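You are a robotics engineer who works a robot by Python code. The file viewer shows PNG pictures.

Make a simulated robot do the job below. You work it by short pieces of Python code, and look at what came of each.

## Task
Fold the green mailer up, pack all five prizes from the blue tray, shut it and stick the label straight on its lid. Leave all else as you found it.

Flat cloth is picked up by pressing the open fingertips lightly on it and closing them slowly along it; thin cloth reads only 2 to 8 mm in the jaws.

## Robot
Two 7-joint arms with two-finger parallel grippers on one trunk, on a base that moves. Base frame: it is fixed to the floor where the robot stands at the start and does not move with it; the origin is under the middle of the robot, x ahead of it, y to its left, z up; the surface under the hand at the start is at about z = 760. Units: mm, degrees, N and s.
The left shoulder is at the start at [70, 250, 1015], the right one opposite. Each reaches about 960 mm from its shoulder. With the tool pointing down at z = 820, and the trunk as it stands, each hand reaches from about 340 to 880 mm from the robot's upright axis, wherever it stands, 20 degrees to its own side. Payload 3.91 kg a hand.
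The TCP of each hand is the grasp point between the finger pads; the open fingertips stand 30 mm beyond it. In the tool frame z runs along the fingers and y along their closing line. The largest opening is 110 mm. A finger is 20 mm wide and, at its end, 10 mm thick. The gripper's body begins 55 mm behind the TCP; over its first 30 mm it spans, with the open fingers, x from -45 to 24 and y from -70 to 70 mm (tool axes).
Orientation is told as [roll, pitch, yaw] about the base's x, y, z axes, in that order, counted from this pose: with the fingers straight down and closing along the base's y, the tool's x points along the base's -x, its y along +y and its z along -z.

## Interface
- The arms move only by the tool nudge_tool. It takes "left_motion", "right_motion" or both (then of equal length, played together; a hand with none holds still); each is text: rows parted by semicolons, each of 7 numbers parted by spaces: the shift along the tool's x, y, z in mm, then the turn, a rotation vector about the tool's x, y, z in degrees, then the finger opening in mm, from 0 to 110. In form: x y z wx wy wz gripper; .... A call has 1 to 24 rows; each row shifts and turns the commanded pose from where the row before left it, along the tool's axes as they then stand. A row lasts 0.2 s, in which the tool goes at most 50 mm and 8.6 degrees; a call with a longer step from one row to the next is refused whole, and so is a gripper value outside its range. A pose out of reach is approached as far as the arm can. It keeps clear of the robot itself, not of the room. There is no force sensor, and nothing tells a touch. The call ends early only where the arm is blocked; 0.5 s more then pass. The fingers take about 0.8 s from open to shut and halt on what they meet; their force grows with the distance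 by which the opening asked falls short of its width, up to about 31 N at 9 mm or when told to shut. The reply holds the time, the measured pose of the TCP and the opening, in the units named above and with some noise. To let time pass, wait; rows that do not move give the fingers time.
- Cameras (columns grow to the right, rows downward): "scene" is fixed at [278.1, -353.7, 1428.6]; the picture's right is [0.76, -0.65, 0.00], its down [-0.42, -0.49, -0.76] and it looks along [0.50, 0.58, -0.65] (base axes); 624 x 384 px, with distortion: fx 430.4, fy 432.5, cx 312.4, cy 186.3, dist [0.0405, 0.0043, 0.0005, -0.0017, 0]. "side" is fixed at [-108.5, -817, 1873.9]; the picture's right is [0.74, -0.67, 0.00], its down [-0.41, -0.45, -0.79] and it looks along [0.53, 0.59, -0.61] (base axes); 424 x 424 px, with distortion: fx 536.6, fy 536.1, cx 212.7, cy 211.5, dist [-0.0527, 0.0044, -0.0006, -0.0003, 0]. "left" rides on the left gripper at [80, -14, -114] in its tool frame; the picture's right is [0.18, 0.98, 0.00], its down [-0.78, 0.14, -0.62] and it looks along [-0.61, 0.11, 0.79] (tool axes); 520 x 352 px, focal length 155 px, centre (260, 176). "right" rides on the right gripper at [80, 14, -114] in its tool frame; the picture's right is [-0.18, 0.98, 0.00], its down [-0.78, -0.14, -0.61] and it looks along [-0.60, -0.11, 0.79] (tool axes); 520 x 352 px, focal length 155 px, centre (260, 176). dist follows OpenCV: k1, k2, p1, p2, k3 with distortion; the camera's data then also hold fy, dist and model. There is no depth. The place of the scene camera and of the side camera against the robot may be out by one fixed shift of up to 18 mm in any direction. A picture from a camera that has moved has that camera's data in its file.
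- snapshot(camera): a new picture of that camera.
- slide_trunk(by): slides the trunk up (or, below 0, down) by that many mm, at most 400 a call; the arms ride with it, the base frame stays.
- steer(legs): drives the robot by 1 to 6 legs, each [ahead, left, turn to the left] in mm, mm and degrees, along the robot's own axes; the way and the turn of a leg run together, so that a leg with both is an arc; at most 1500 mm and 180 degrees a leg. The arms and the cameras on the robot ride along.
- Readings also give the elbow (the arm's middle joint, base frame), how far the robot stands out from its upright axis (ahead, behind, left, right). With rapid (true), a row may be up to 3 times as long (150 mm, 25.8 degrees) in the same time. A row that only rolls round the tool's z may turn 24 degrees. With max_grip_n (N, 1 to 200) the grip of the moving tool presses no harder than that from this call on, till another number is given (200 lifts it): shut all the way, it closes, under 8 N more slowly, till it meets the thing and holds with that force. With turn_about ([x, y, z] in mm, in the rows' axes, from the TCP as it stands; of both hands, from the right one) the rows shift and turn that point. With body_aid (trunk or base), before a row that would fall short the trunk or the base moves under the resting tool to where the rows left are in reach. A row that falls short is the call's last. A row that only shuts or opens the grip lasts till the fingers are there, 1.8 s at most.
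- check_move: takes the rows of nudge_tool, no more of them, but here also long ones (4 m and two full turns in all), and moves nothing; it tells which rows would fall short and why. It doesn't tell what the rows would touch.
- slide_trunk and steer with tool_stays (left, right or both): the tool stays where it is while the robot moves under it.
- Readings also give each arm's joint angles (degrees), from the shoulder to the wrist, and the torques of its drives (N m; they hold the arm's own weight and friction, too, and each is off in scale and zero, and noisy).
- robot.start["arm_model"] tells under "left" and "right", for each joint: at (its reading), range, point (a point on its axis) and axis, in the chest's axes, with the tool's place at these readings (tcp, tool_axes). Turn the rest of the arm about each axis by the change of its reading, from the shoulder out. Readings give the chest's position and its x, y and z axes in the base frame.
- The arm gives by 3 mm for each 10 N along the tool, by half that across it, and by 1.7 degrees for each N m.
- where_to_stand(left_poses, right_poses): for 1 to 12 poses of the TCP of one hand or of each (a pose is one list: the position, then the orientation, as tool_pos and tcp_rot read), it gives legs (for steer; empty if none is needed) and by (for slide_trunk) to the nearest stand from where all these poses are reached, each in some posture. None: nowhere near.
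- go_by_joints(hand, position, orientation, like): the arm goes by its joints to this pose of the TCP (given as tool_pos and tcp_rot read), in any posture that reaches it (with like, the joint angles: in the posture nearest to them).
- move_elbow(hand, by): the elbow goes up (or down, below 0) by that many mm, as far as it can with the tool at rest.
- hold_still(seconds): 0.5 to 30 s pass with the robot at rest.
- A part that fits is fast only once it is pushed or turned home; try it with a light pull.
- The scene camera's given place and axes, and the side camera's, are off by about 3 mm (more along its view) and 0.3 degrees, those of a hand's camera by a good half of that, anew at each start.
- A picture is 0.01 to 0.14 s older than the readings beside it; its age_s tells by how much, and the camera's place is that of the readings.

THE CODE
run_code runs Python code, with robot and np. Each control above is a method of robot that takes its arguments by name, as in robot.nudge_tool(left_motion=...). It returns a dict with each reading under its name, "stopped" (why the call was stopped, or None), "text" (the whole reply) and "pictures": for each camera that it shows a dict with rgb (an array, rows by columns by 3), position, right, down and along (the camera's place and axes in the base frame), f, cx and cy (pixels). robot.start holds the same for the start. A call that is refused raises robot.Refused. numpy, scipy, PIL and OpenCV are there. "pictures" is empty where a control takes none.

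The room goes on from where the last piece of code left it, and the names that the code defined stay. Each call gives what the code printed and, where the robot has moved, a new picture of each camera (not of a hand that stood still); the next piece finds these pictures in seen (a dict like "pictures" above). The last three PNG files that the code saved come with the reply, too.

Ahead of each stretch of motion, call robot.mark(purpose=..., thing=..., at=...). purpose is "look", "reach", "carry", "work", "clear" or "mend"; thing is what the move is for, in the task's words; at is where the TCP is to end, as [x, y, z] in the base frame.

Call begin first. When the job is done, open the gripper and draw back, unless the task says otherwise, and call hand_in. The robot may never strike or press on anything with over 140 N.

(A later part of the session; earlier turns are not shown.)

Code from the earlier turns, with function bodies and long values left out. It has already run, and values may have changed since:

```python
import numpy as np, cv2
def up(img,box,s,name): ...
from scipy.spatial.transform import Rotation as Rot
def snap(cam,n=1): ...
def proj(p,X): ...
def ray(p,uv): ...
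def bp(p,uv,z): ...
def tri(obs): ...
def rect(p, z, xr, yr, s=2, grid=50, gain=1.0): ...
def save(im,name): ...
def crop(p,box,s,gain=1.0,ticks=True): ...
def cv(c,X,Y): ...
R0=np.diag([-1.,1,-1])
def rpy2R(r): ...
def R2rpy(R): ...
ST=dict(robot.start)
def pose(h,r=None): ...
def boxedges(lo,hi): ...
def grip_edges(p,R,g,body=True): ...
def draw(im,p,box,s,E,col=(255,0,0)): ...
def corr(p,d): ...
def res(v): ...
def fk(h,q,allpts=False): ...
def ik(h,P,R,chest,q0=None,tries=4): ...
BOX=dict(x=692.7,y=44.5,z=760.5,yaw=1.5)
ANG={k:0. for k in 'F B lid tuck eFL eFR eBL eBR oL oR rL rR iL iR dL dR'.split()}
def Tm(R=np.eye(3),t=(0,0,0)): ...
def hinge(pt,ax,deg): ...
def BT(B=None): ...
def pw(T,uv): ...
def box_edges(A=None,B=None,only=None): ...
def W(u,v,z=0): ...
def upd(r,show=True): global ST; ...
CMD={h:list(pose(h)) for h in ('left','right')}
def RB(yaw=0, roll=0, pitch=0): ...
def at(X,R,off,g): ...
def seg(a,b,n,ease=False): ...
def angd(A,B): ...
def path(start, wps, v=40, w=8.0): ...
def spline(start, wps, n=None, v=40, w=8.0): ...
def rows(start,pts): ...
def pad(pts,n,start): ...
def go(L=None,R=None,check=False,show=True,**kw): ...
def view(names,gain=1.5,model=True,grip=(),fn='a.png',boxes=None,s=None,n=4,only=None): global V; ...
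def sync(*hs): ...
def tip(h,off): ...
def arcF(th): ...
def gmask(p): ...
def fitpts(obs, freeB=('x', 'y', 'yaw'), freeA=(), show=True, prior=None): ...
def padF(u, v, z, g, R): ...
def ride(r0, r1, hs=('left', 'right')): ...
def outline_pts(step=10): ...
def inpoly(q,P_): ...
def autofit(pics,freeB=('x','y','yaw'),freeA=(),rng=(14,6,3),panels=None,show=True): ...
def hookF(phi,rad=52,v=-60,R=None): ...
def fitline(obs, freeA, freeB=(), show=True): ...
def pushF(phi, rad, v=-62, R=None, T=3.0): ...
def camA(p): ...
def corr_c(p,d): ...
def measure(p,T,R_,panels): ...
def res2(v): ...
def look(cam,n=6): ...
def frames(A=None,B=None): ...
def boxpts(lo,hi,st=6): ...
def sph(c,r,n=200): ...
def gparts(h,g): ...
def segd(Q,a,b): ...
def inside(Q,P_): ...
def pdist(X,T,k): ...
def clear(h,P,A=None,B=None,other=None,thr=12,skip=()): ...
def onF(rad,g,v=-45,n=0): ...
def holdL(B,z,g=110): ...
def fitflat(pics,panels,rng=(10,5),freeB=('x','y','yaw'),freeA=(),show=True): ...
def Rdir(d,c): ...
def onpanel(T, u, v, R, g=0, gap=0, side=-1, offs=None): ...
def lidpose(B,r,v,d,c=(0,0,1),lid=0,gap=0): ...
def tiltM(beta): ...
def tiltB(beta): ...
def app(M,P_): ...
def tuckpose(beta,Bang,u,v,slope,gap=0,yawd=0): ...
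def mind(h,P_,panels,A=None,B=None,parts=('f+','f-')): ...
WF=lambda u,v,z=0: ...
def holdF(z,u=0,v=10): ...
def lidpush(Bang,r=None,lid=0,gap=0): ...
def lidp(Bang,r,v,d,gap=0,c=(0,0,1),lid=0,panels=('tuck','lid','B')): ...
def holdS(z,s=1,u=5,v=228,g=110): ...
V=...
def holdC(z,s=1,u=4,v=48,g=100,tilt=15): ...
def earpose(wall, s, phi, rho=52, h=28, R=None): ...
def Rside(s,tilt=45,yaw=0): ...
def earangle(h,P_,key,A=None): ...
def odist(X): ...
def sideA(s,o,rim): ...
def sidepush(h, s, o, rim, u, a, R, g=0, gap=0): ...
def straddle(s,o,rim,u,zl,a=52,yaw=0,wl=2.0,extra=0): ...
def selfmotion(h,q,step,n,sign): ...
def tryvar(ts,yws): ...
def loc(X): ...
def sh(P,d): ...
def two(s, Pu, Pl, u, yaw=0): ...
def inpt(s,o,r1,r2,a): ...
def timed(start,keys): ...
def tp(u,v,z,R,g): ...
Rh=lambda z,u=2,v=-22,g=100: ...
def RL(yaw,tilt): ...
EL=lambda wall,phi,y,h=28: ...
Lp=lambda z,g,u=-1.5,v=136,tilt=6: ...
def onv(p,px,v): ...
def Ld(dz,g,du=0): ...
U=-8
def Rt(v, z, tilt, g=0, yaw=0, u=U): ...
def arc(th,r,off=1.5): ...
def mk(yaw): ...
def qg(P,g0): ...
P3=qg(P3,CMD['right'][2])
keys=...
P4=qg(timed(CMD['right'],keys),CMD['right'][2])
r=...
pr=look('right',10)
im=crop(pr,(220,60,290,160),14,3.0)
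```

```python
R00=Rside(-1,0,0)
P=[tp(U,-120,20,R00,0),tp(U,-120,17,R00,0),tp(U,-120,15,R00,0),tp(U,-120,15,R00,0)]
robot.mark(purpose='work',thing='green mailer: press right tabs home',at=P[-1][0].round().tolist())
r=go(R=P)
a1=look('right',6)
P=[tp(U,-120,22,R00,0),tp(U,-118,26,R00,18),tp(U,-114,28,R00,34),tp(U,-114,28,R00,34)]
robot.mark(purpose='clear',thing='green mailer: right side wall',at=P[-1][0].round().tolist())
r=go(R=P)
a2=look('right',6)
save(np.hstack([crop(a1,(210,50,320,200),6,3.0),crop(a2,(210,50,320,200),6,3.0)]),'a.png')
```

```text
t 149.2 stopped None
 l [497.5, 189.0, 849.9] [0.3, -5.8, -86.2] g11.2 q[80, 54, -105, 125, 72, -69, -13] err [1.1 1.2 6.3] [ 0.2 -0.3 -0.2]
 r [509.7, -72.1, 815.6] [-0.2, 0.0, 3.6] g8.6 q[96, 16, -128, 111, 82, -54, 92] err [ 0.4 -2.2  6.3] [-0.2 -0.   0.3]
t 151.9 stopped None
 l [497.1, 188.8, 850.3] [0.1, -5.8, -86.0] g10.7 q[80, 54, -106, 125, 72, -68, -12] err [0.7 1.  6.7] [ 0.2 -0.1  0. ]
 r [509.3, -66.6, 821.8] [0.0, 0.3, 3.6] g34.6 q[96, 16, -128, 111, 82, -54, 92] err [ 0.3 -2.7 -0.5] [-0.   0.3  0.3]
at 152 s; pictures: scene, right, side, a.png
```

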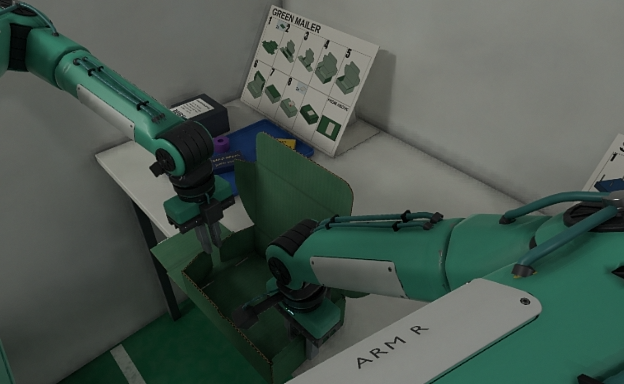

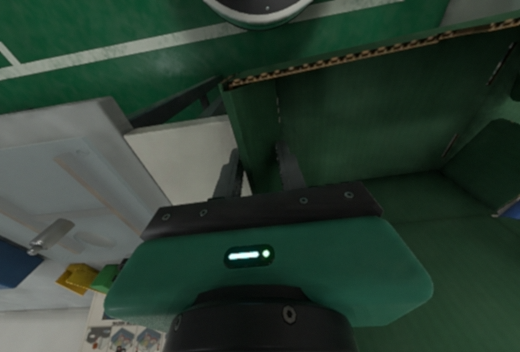

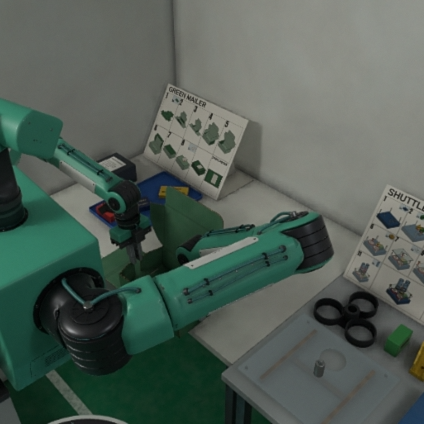

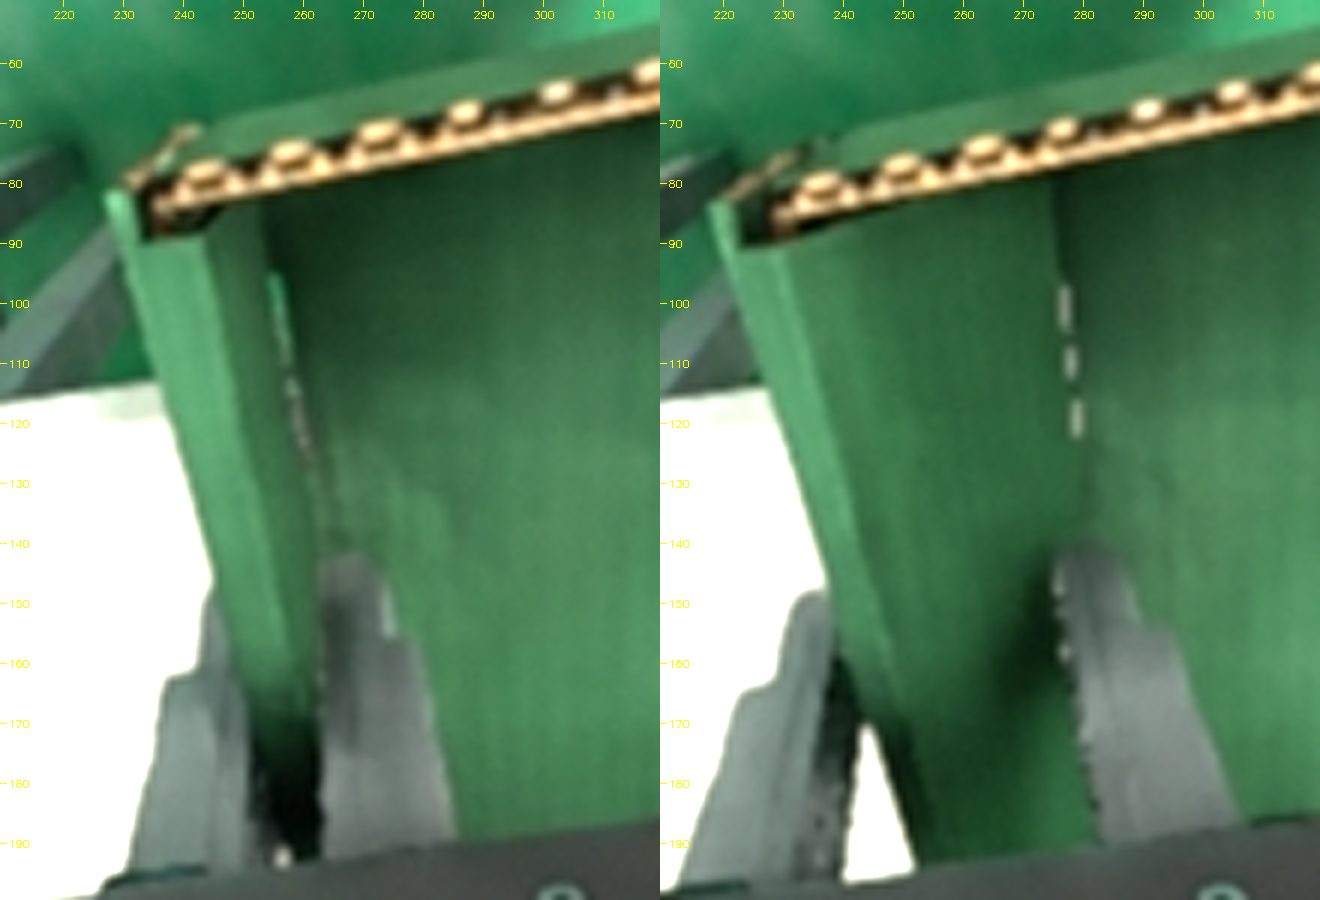

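```python
def Rp(phi,yaw=0): return Rot.from_euler('z',BOX['yaw']+yaw,degrees=True).as_matrix()@Rot.from_euler('y',-phi,degrees=True).as_matrix()@R0
print(Rp(35)[:,2])
keys=[(5,tp(50,-116,30,Rp(35),22)),(7,tp(50,-120,27,Rp(35),10.5))]
P5=qg(timed(CMD['right'],keys),CMD['right'][2]); P5[-1][2]=10.5
print([round(p[2],1) for p in P5])
Pp=tp(50,-120,17,Rp(35),10.5)
for i,p in enumerate(P5+[Pp]): print(i+1,clear('right',p,other=pose('left'),thr=14,skip=('oR','iR','eFR','eBR')))
r=go(R=P5+[Pp,tp(50,-120,8,Rp(35),10.5)],check=True)
```

```text
[ 0.57259958  0.03346114 -0.81915204]
[34, 34, 28.8, 25.5, 22.0, 17.0, 10.5]
1 f--rR 7
2 f--rR 8
3 f+-rR 13, f--rR 5
4 f+-rR 11, f--rR 4
5 f+-rR 10, f--rR 3, body-rR 13
6 f+-rR 6, f--rR 1, body-rR 11
7 f+-rR -0, f--rR 1, body-rR 10
8 f+-floor 11, f+-rR -0, f--floor 11, f--rR 1, body-rR -0, cam-F 13
9 rows: every row is in reach
at 152 s; pictures: scene, side
```

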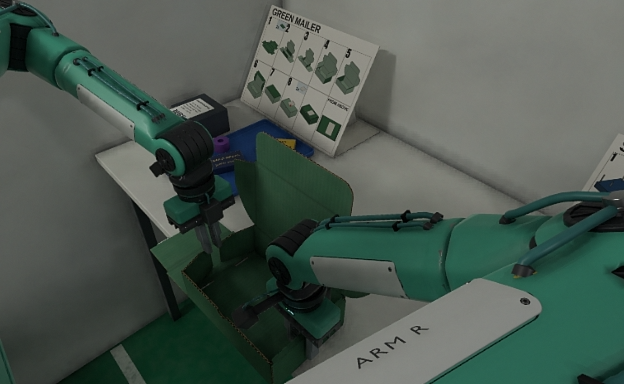

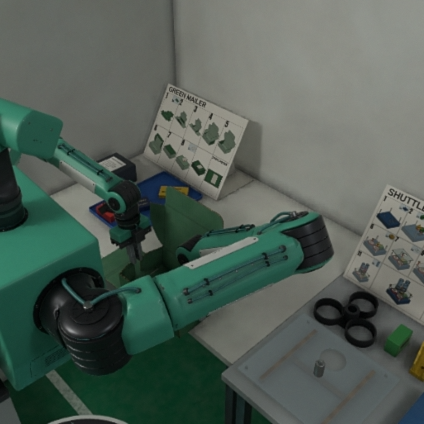

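```python
keys=[(5,tp(44,-116,30,Rp(35),22)),(7,tp(44,-119.5,27,Rp(35),10.5)),(8,tp(44,-119.5,26,Rp(35),10.5))]
P5=qg(timed(CMD['right'],keys),CMD['right'][2]); P5[-1][2]=P5[-2][2]=10.5
robot.mark(purpose='mend',thing='green mailer: bring right inner wall back against the ears, palm over its top',at=P5[-1][0].round().tolist())
r=go(R=P5)
p=pose('right'); print(loc(p[0]+p[1]@np.array([0,0,30])))
view(['scene','side'],fn='a.png',boxes={'scene':(130,90,450,384),'side':(90,150,300,360)})
view(['right'],fn='b.png',model=False,gain=2.4,boxes={'right':(150,0,420,220)})
```

```text
t 154.0 stopped None
 l [496.6, 186.3, 848.4] [0.1, -5.9, -86.0] g10.7 q[80, 54, -106, 125, 72, -68, -12] err [ 0.2 -1.5  4.8] [ 0.1 -0.1  0. ]
 r [544.0, -70.3, 818.0] [0.9, -35.2, 3.8] g13.1 q[89, 18, -128, 120, 31, -71, 121] err [-0.  -3.   3.1] [ 0.7 -0.2  1. ]
[  43.9 -121.8   29.2]
at 154 s; pictures: scene, right, side, a.png, b.png
```

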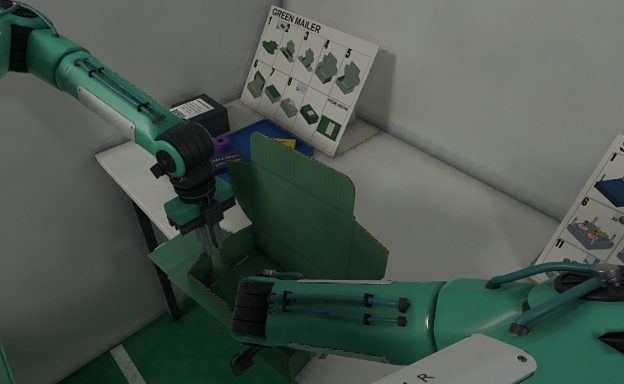

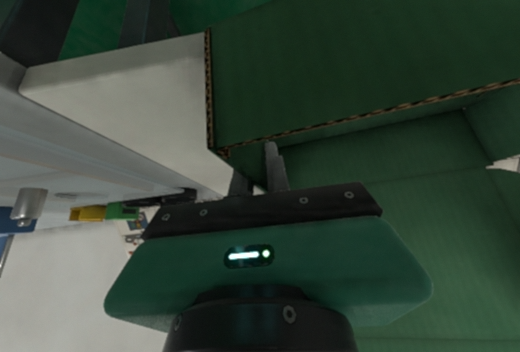

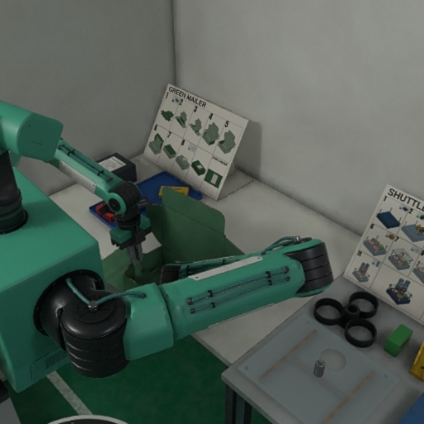

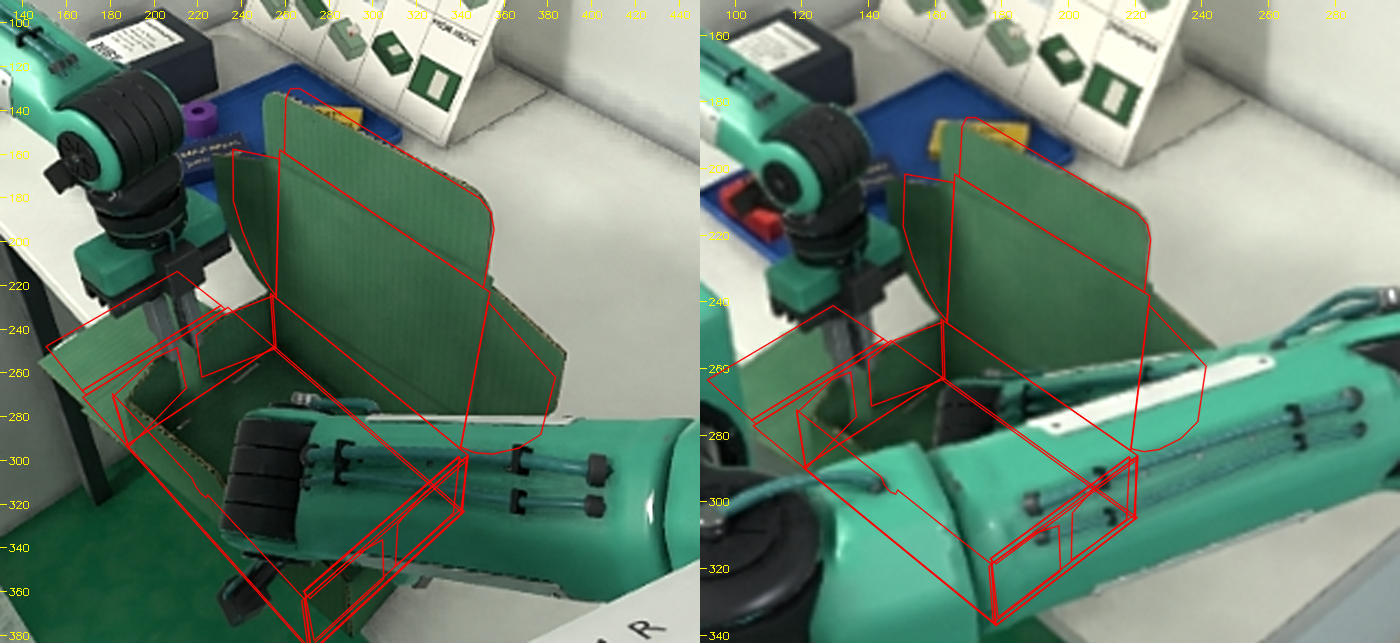

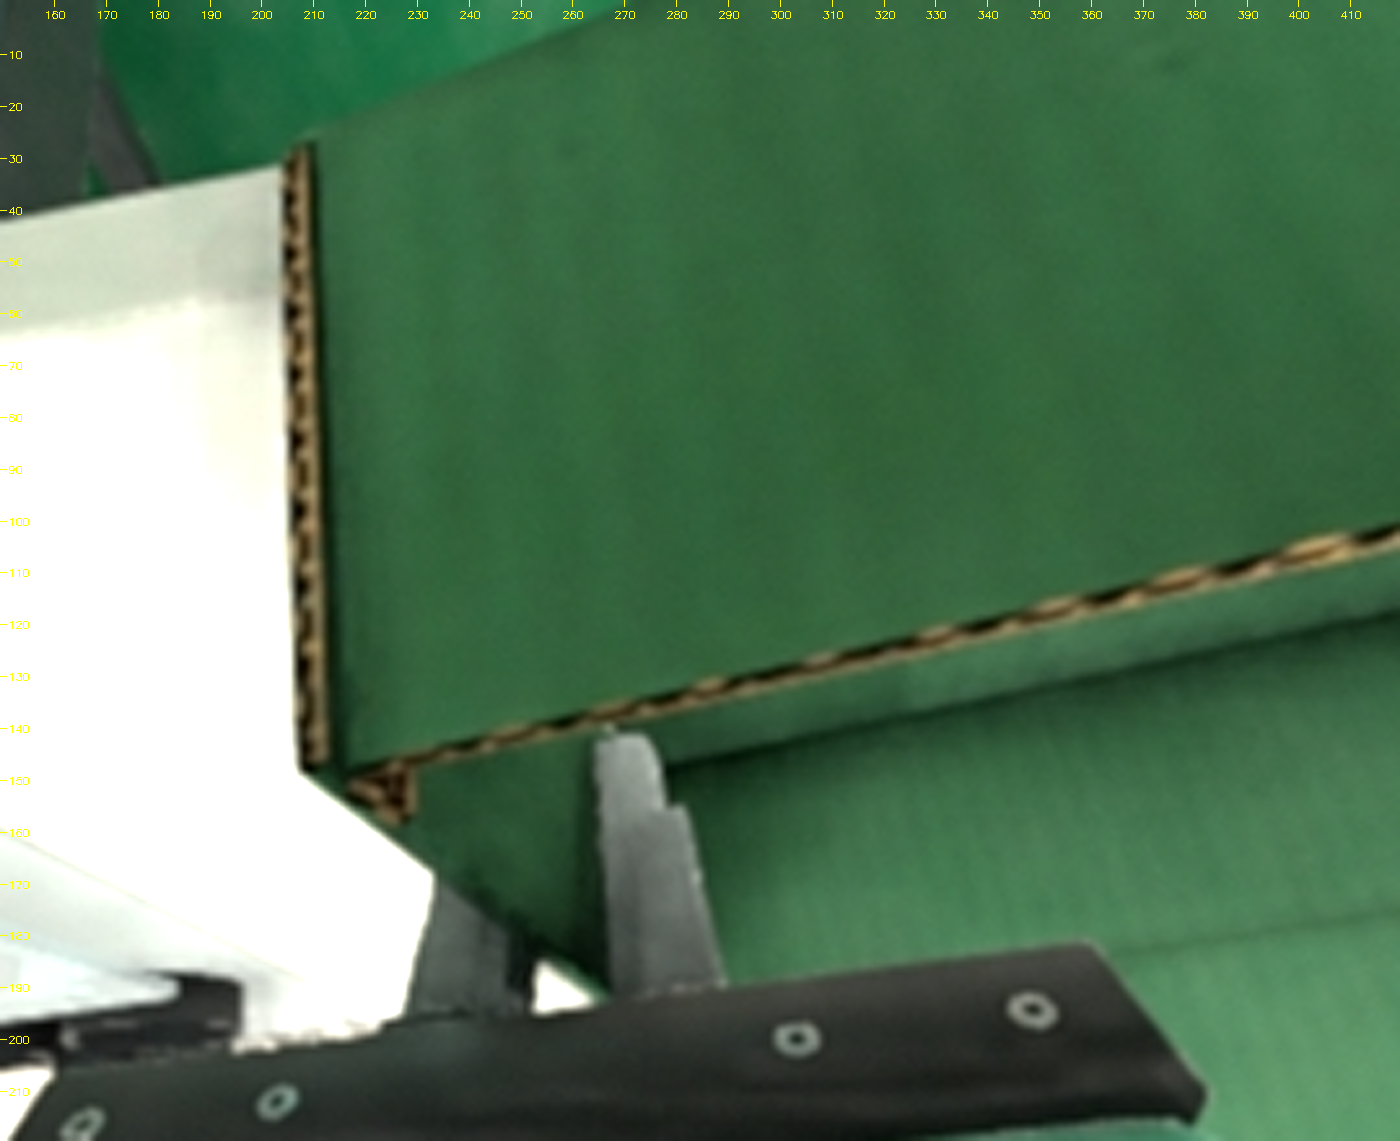

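```python
BOX.update(yaw=9.5,x=524,y=50)
fitflat([V['scene'],V['side']],['lid','tuck','dL','dR','iL'],rng=(14,8,4),freeB=('x','y','yaw'),freeA=('lid',))
view(['scene','side'],fn='a.png',boxes={'scene':(130,90,450,384),'side':(90,150,300,360)})
view(['right','left'],fn='b.png',model=True,gain=2)
```

```text
[62, 48] {'x': 521.3, 'y': 46.3, 'yaw': 9.8} {'lid': 0.2} med 0.27
at 154 s; pictures: a.png, b.png
```

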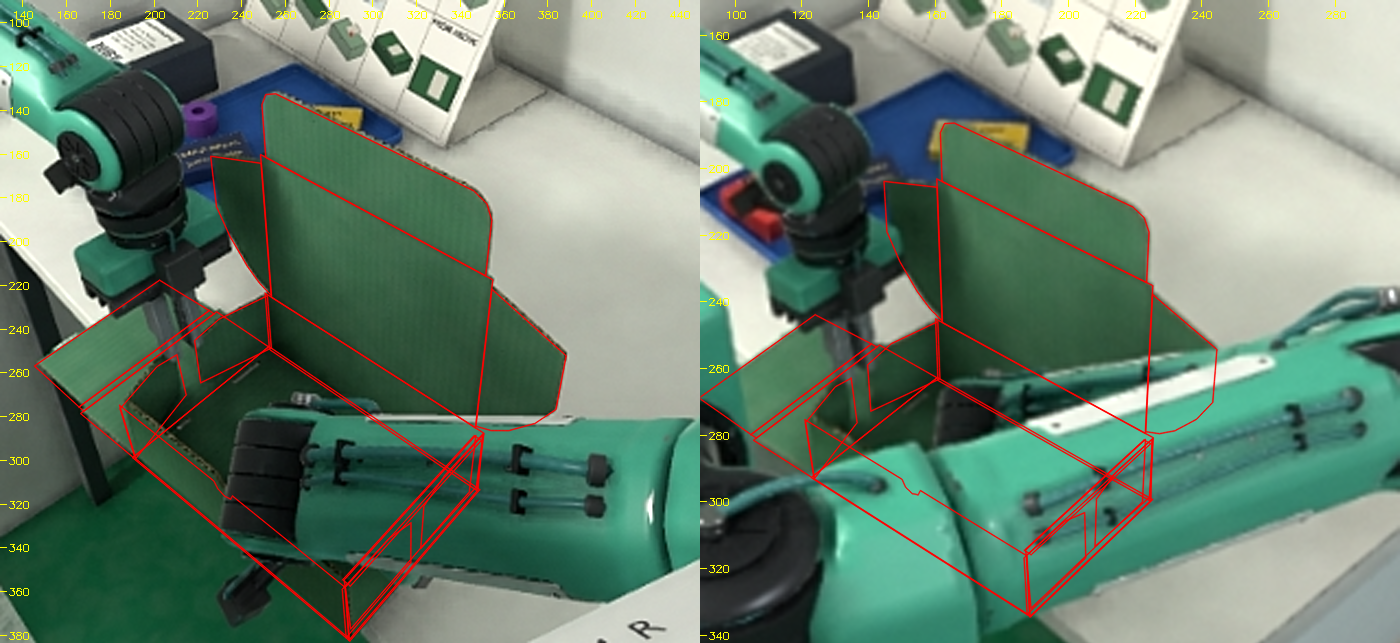

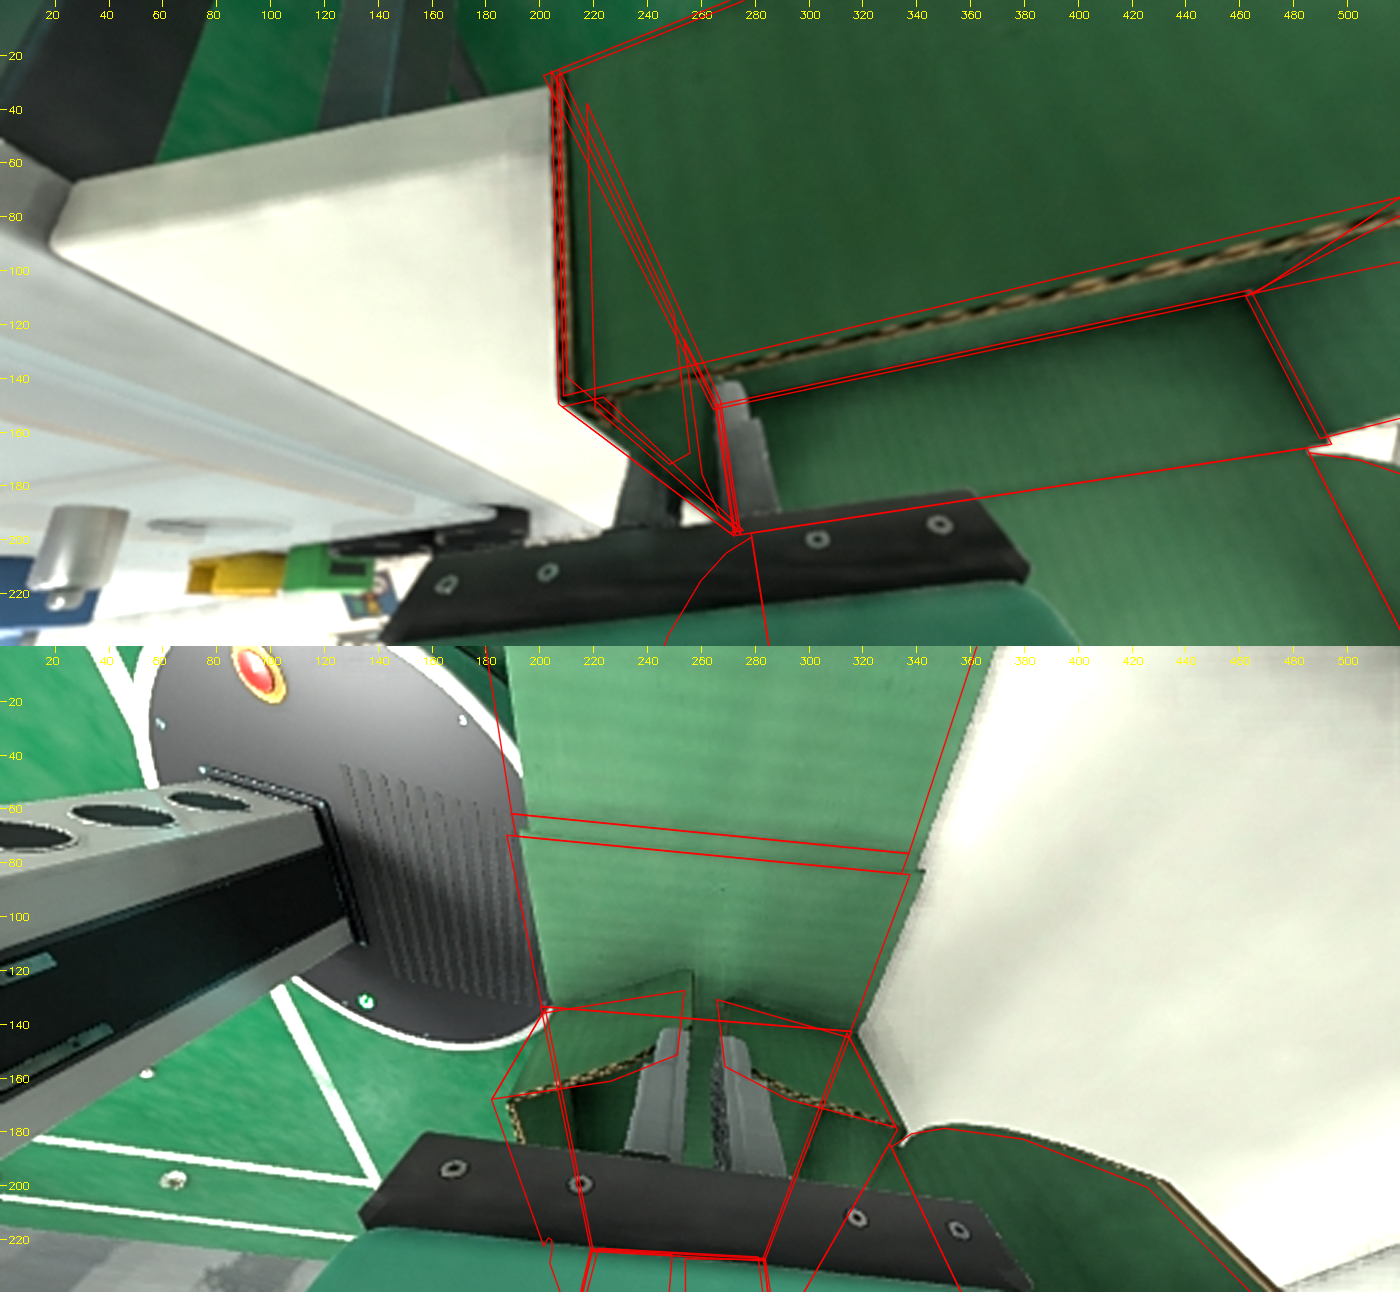

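```python
pr,pl,ps=V['right'],V['left'],V['scene']
obs=[(pr,'oR',(-79.5,-123,-1.5),(207,27.5)),(pr,'oR',(-79.5,-195.5,-1.5),(210,147)),(pr,'floor',(80,121,-1.5),(464,107.5)),(pr,'B',(152,121,-1.5),(492,164)),(pr,'F',(-151,-121,-1.5),(219,149.5)),
(pl,'floor',(80,123),(318.5,141.5)),(pl,'floor',(-80,123),(204,134)),(pl,'F',(-151,121,-1.5),(188.5,170)),(pl,'B',(152,121,-1.5),(335.5,180)),(ps,'iL',(-73,274),(147.5,256.5))]
fitpts(obs,freeB=('x','y','yaw'),freeA=('F','B','oR'))
p=pose('right'); print(loc(p[0]+p[1]@np.array([0,0,30])),loc(p[0]+p[1]@np.array([24,0,-55])),loc(p[0]+p[1]@np.array([0,0,-30])))
print('table edge u at right wall', loc(np.array([480,-70,760.])), 'at left', loc(np.array([471,260,760.])))
```

```text
{'x': np.float64(522.8), 'y': np.float64(48.1), 'yaw': np.float64(9.4)} {'F': np.float64(94.1), 'B': np.float64(88.3), 'oR': np.float64(90.3)} res [-0.9 -0.3  0.2  2.9 -2.6  1.5  0.1  0.9  0.1  0.5 -0.9  0.5 -2.2 -2.
 -0.6 -3.2 -0.1 -1.4 -1.5 -1.4]
[  18.9 -121.5   29.2] [ -49.5 -116.1   84.8] [ -15.6 -119.    78.2]
table edge u at right wall [ -61.5 -109.5   -4.3] at left [-16.6 217.5  -4.3]
at 154 s; pictures: none, as the robot has not moved
```

```python
ANG['F']=92
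P=[tp(19,-120,26,Rp(35,-3),10.5),tp(19,-120,24,Rp(35),10.5),tp(19,-120,20,Rp(35),10.5),tp(19,-120,16,Rp(35),10.5),tp(19,-120,12,Rp(35),10.5),tp(19,-120,9,Rp(35),10.5),tp(19,-120,9,Rp(35),10.5)]
print(clear('right',tp(19,-120,17,Rp(35),10.5),thr=15))
robot.mark(purpose='work',thing='green mailer: press top of right wall down so the tabs drop in',at=P[-1][0].round().tolist())
r=go(R=P); print(ST['right_joint torques'])
p=pose('right'); print(loc(p[0]+p[1]@np.array([0,0,30])),loc(p[0]+p[1]@np.array([24,0,-55])))
view(['right'],fn='b.png',model=False,gain=2.4,boxes={'right':(150,60,380,220)})
```

```text
f+-floor 11, f+-eFR 5, f+-eBR 5, f+-oR 6, f+-rR -1, f+-iR -1, f--floor 11, f--eFR 3, f--eBR 3, f--oR 1, f--rR 1, f--iR 8, body-eFR 6, body-oR 0, body-rR -0, body-iR -0
t 155.9 stopped None
 l [496.2, 186.8, 847.9] [-0.2, -6.2, -86.0] g10.3 q[80, 54, -106, 124, 72, -68, -12] err [-0.2 -1.   4.3] [-0.2  0.2 -0. ]
 r [543.4, -72.2, 803.3] [0.6, -34.1, 9.2] g10.6 q[86, 20, -127, 119, 28, -68, 114] err [-0.7 -2.2  5.4] [0.3 1.  0.2]
[14.29, 1.25, 1.69, 0.77, 0.64, -0.06, -0.08]
[  17.6 -121.8   14.2] [ -50.  -122.4   71.1]
at 156 s; pictures: scene, right, side, b.png
```

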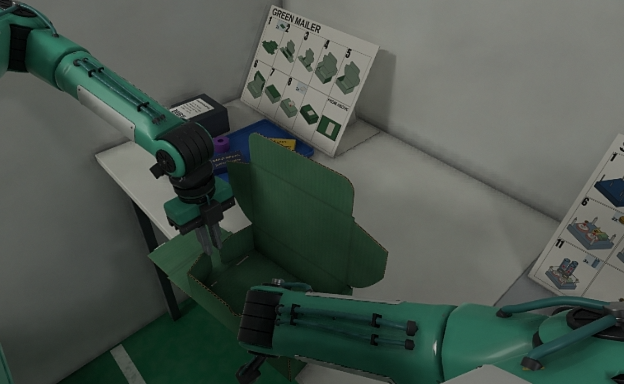

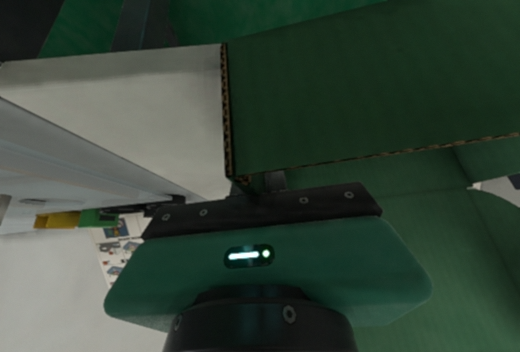

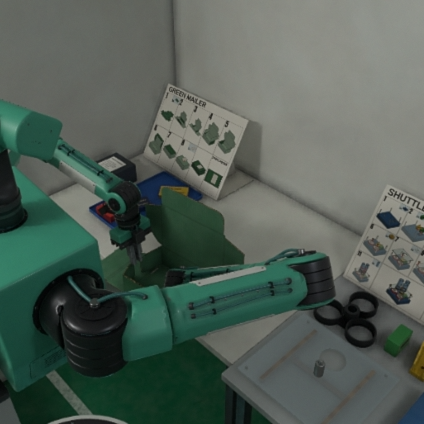

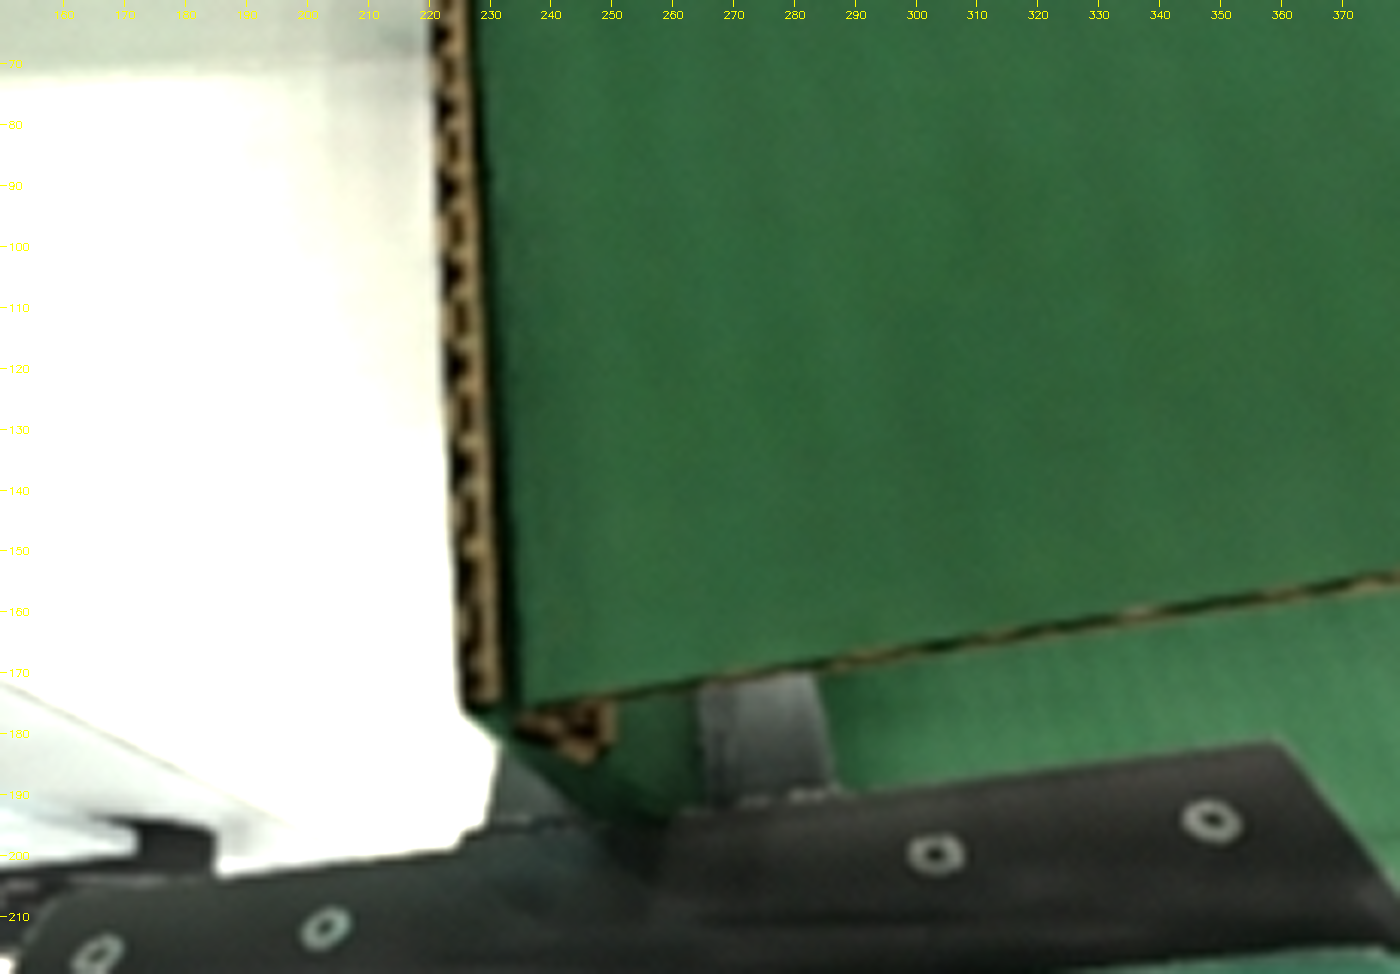

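```python
for n in ('Va','Vb','Vh','Cs','Vpre','S1c','C0c'):
    d=globals()[n]
    if 'rgb' in d: print(n,'single',np.round(d['position']))
    else: print(n,{k:np.round(v['position']).tolist() for k,v in d.items() if isinstance(v,dict) and 'position' in v})
def rectB(p,B,z,ur,vr,s=8,gain=2.5,step=5):
    us=np.arange(ur[1],ur[0],-1/s); vs=np.arange(vr[1],vr[0],-1/s); Vv,Uu=np.meshgrid(vs,us); T=BT(B)
    X=np.stack([Uu,Vv,np.full_like(Uu,z)],-1)@T[:3,:3].T+T[:3,3]
    uv=proj(p,X).astype(np.float32); im=np.clip(cv2.remap(np.asarray(p['rgb'],np.float32),uv[...,0],uv[...,1],cv2.INTER_CUBIC)*gain,0,255).astype(np.uint8).copy()
    for v in range(int(np.ceil(vr[0]/step))*step,int(vr[1])+1,step):
        c=int((vr[1]-v)*s); cv2.line(im,(c,0),(c,8),(255,255,0),1)
        if v%(2*step)==0: cv2.putText(im,str(v),(c-12,20),0,0.4,(255,255,0),1)
    for u in range(int(np.ceil(ur[0]/step/2))*step*2,int(ur[1])+1,step*2):
        r_=int((ur[1]-u)*s); cv2.line(im,(0,r_),(8,r_),(255,255,0),1); cv2.putText(im,str(u),(10,r_+4),0,0.4,(255,255,0),1)
    return im
B0=dict(x=510.3,y=50.4,z=762.8,yaw=3.3)
save(np.hstack([rectB(a1,B0,0,(-85,0),(-135,-95),10,3),rectB(a1,B0,0,(-85,0),(95,135),10,3),rectB(a2,B0,0,(-85,0),(95,135),10,3)]),'a.png')
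```

```text
Va {'right': [570.0, -82.0, 908.0], 'scene': [277.0, -357.0, 1437.0]}
Vb {'right': [573.0, -79.0, 917.0], 'scene': [277.0, -357.0, 1437.0]}
Vh {'scene': [277.0, -357.0, 1437.0], 'side': [-106.0, -816.0, 1879.0], 'left': [525.0, 68.0, 906.0], 'right': [464.0, -112.0, 901.0]}
Cs {'scene': [277.0, -357.0, 1437.0], 'side': [-106.0, -816.0, 1879.0], 'left': [524.0, 68.0, 907.0], 'right': [377.0, -123.0, 915.0]}
Vpre {'right': [312.0, -202.0, 893.0], 'scene': [277.0, -359.0, 1437.0]}
S1c {'scene': [277.0, -359.0, 1437.0], 'side': [-106.0, -817.0, 1877.0], 'left': [626.0, 268.0, 1099.0], 'right': [732.0, -181.0, 1146.0]}
C0c {'scene': [277.0, -359.0, 1437.0], 'side': [-106.0, -817.0, 1877.0], 'left': [401.0, 229.0, 1019.0], 'right': [508.0, -219.0, 1066.0]}
at 156 s; pictures: a.png
```

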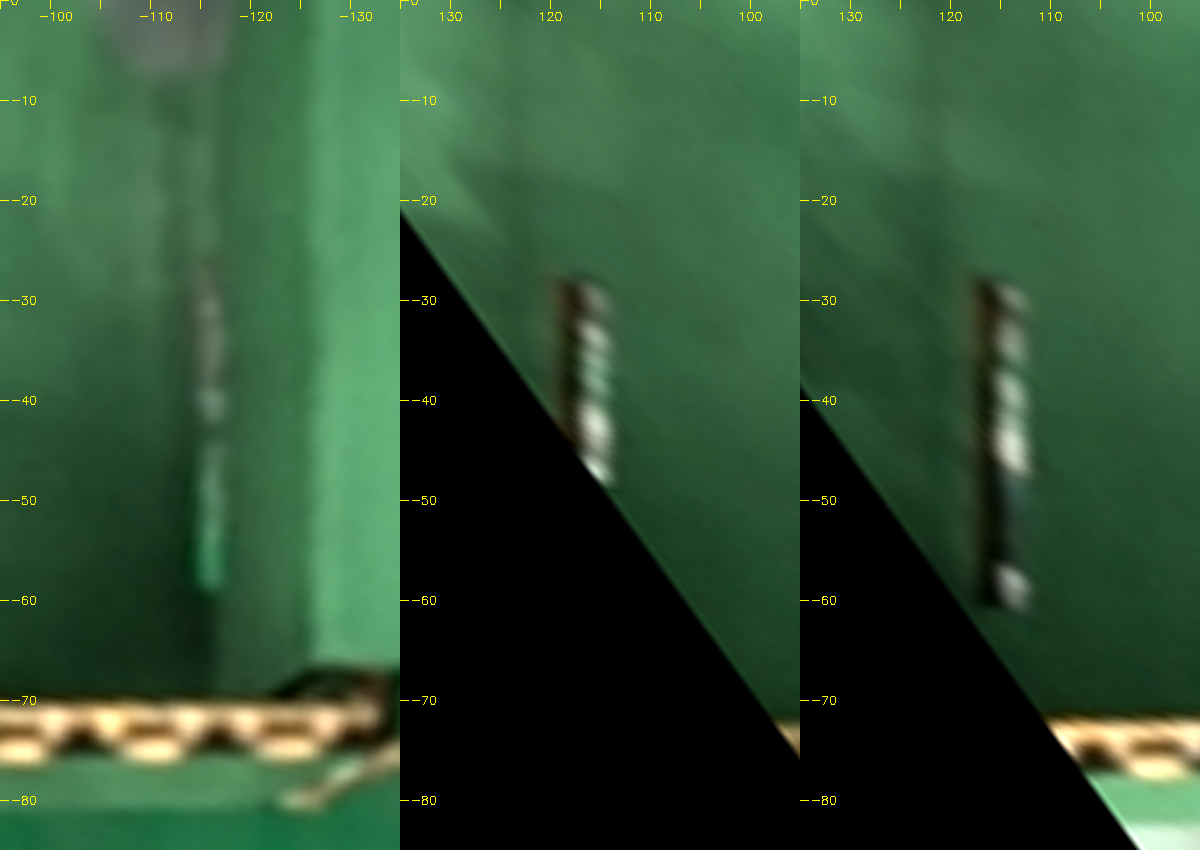

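```python
b1=look('right',8)
P=[tp(19,-119,6,Rp(35),10.5),tp(19,-118.5,3.5,Rp(35),10.5),tp(19,-118.5,3.5,Rp(35),10.5)]
robot.mark(purpose='work',thing='green mailer: press top of right wall down so the tabs drop in',at=P[-1][0].round().tolist())
r=go(R=P); print(ST['right_joint torques'])
p=pose('right'); print(loc(p[0]+p[1]@np.array([0,0,30])),loc(p[0]+p[1]@np.array([24,0,-55])))
b2=look('right',8)
save(np.hstack([crop(b1,(210,150,290,210),9,3),crop(b2,(210,150,290,210),9,3)]),'a.png')
```

```text
t 156.8 stopped None
 l [496.3, 186.6, 847.9] [-0.2, -6.2, -86.0] g10.4 q[80, 54, -106, 124, 72, -68, -12] err [-0.1 -1.2  4.3] [-0.2  0.2 -0. ]
 r [544.0, -70.9, 800.5] [0.5, -33.5, 9.3] g10.7 q[86, 20, -127, 118, 29, -68, 114] err [ 0.1 -2.3  8.1] [0.2 1.5 0.2]
[10.18, -1.02, 0.31, 1.53, 0.75, 1.44, -0.09]
[  18.1 -120.6   11.2] [ -48.8 -121.2   68.8]
at 157 s; pictures: scene, side, a.png
```

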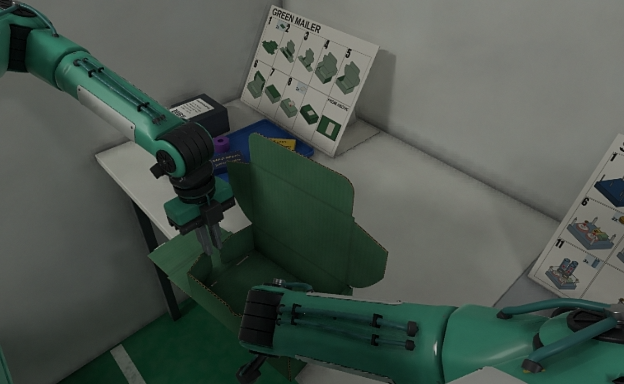

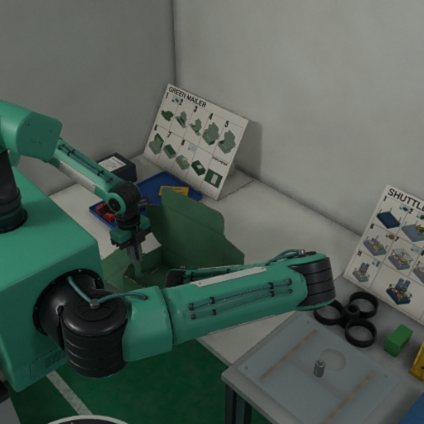

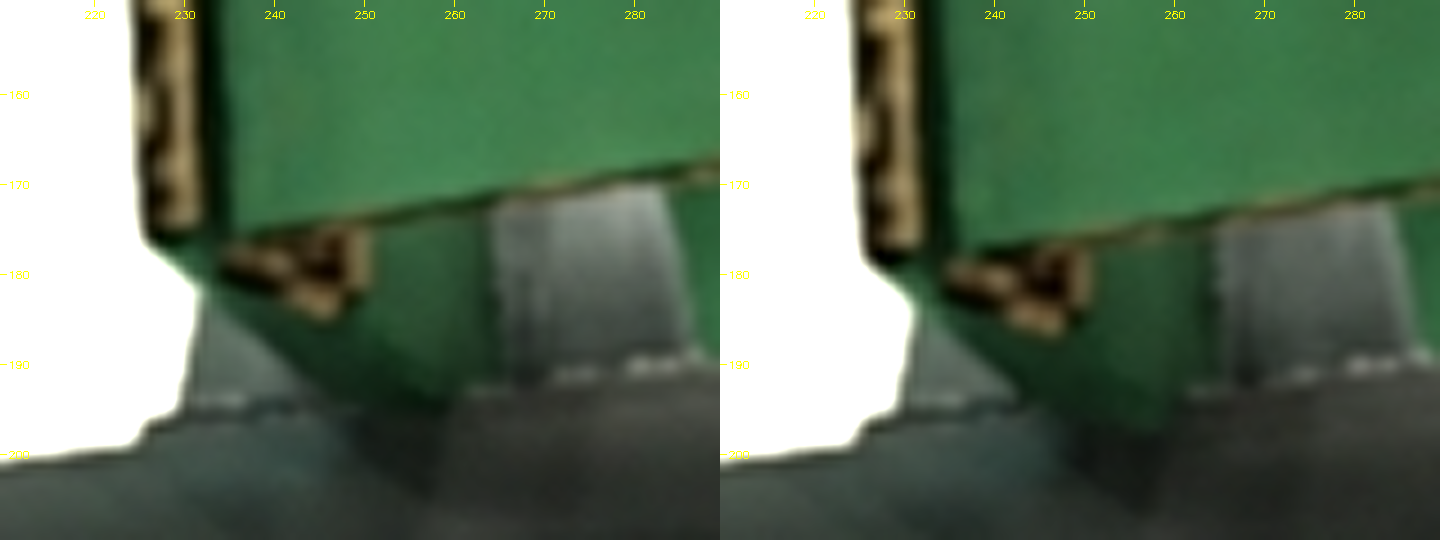

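```python
Rq=Rp(35)
P=[tp(19,-118.5,12,Rq,10.5),tp(19,-118.5,19,Rq,10.5),tp(19,-118.5,20,Rq,16.5),tp(19,-118.5,20,Rq,16.5),tp(19,-118.5,14,Rq,16.5),tp(19,-118.5,8,Rq,16.5),tp(19,-118.5,8,Rq,16.5)]
robot.mark(purpose='mend',thing='green mailer: slide right tabs to their slots under a light press',at=P[-1][0].round().tolist())
r=go(R=P); b3=look('right',6)
P=[tp(19,-118.5,7,Rq,13.3),tp(19,-118.5,7,Rq,13.3),tp(19,-118.5,6,Rq,10),tp(19,-118.5,6,Rq,10)]
r=go(R=P); b4=look('right',6)
p=pose('right'); print(loc(p[0]+p[1]@np.array([0,0,30])),loc(p[0]+p[1]@np.array([24,0,-55])))
save(np.hstack([crop(b3,(210,150,290,210),9,3),crop(b4,(210,150,290,210),9,3)]),'a.png')
```

```text
t 158.3 stopped None
 l [496.4, 186.8, 848.0] [-0.2, -6.2, -85.9] g10.2 q[80, 54, -106, 124, 72, -68, -12] err [ 0.  -1.   4.4] [-0.2  0.2  0.1]
 r [544.3, -70.0, 803.9] [0.3, -34.1, 9.5] g16.6 q[86, 20, -127, 119, 28, -68, 114] err [ 0.4 -1.4  7. ] [0.1 0.9 0.3]
t 159.2 stopped None
 l [496.3, 186.8, 847.9] [-0.2, -6.2, -86.0] g10.2 q[80, 54, -106, 124, 72, -68, -12] err [-0.1 -1.   4.3] [-0.2  0.2 -0. ]
 r [543.1, -68.3, 801.2] [0.6, -33.8, 9.3] g12.3 q[86, 20, -127, 119, 29, -68, 114] err [-0.8  0.3  6.3] [0.3 1.3 0.3]
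[  17.8 -117.8   12. ] [ -49.5 -118.6   69.3]
at 159 s; pictures: scene, side, a.png
```

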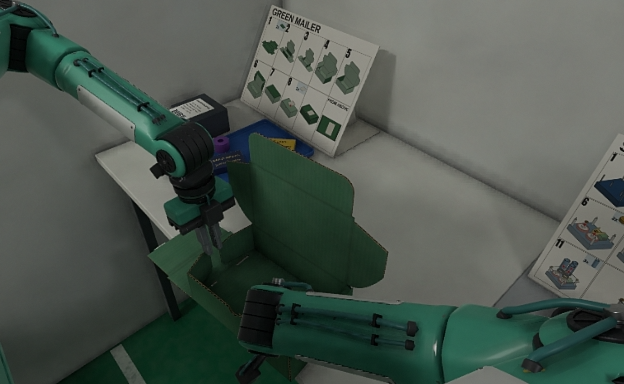

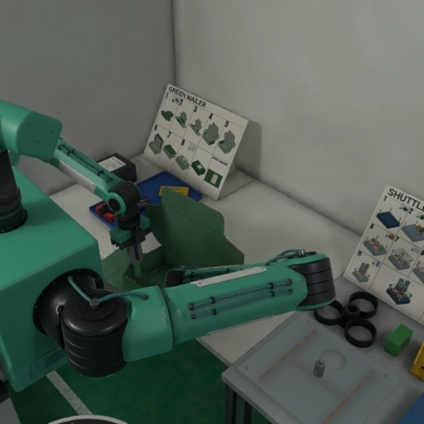

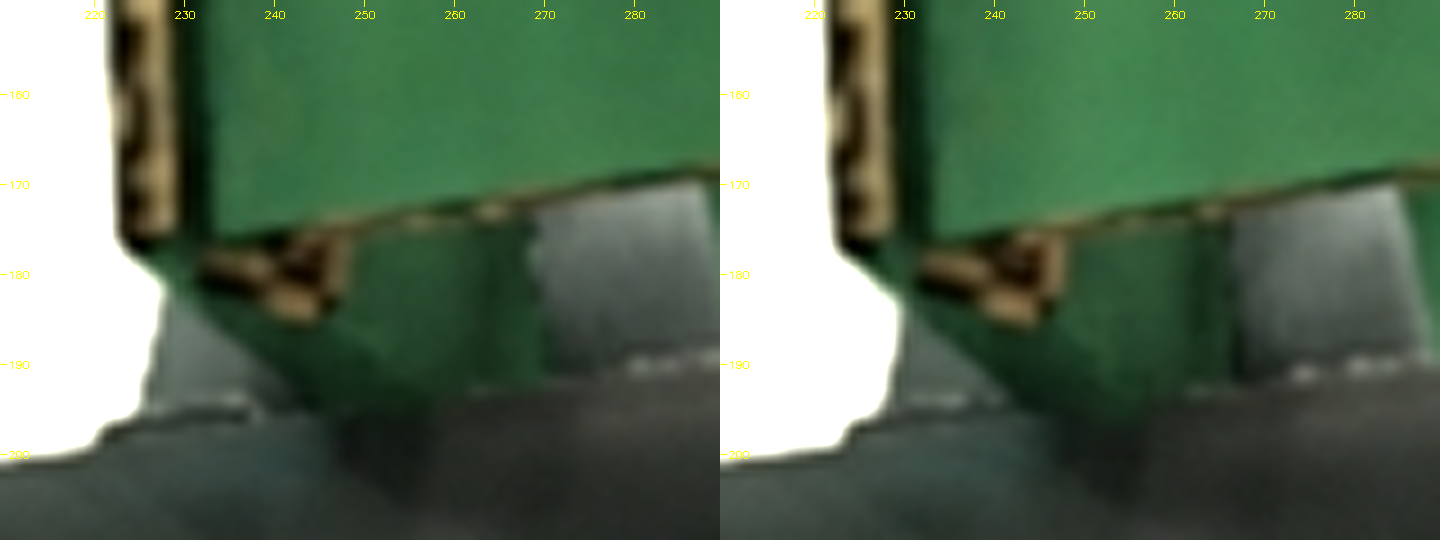

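```python
P=[tp(19,-119,6,Rq,6.8),tp(19,-119,6,Rq,6.8),tp(19,-119,6,Rq,6.8)]
robot.mark(purpose='work',thing='green mailer: press right inner wall out and its top down',at=P[-1][0].round().tolist())
r=go(R=P); b5=look('right',6)
p=pose('right'); print(loc(p[0]+p[1]@np.array([0,0,30])),loc(p[0]+p[1]@np.array([24,0,-55])))
save(np.hstack([crop(b4,(210,150,290,210),9,3),crop(b5,(210,150,290,210),9,3)]),'a.png')
```

```text
t 160.2 stopped None
 l [495.9, 187.9, 848.4] [-0.2, -6.2, -86.0] g10.2 q[80, 54, -106, 124, 72, -68, -12] err [-0.5  0.1  4.8] [-0.2  0.2 -0. ]
 r [543.8, -69.6, 801.8] [0.5, -33.8, 9.0] g10.7 q[86, 20, -127, 118, 29, -68, 114] err [-0.1 -0.6  6.9] [ 0.2  1.3 -0.1]
[  18.2 -119.4   12.6] [ -49.  -119.7   69.9]
at 160 s; pictures: scene, side, a.png
```

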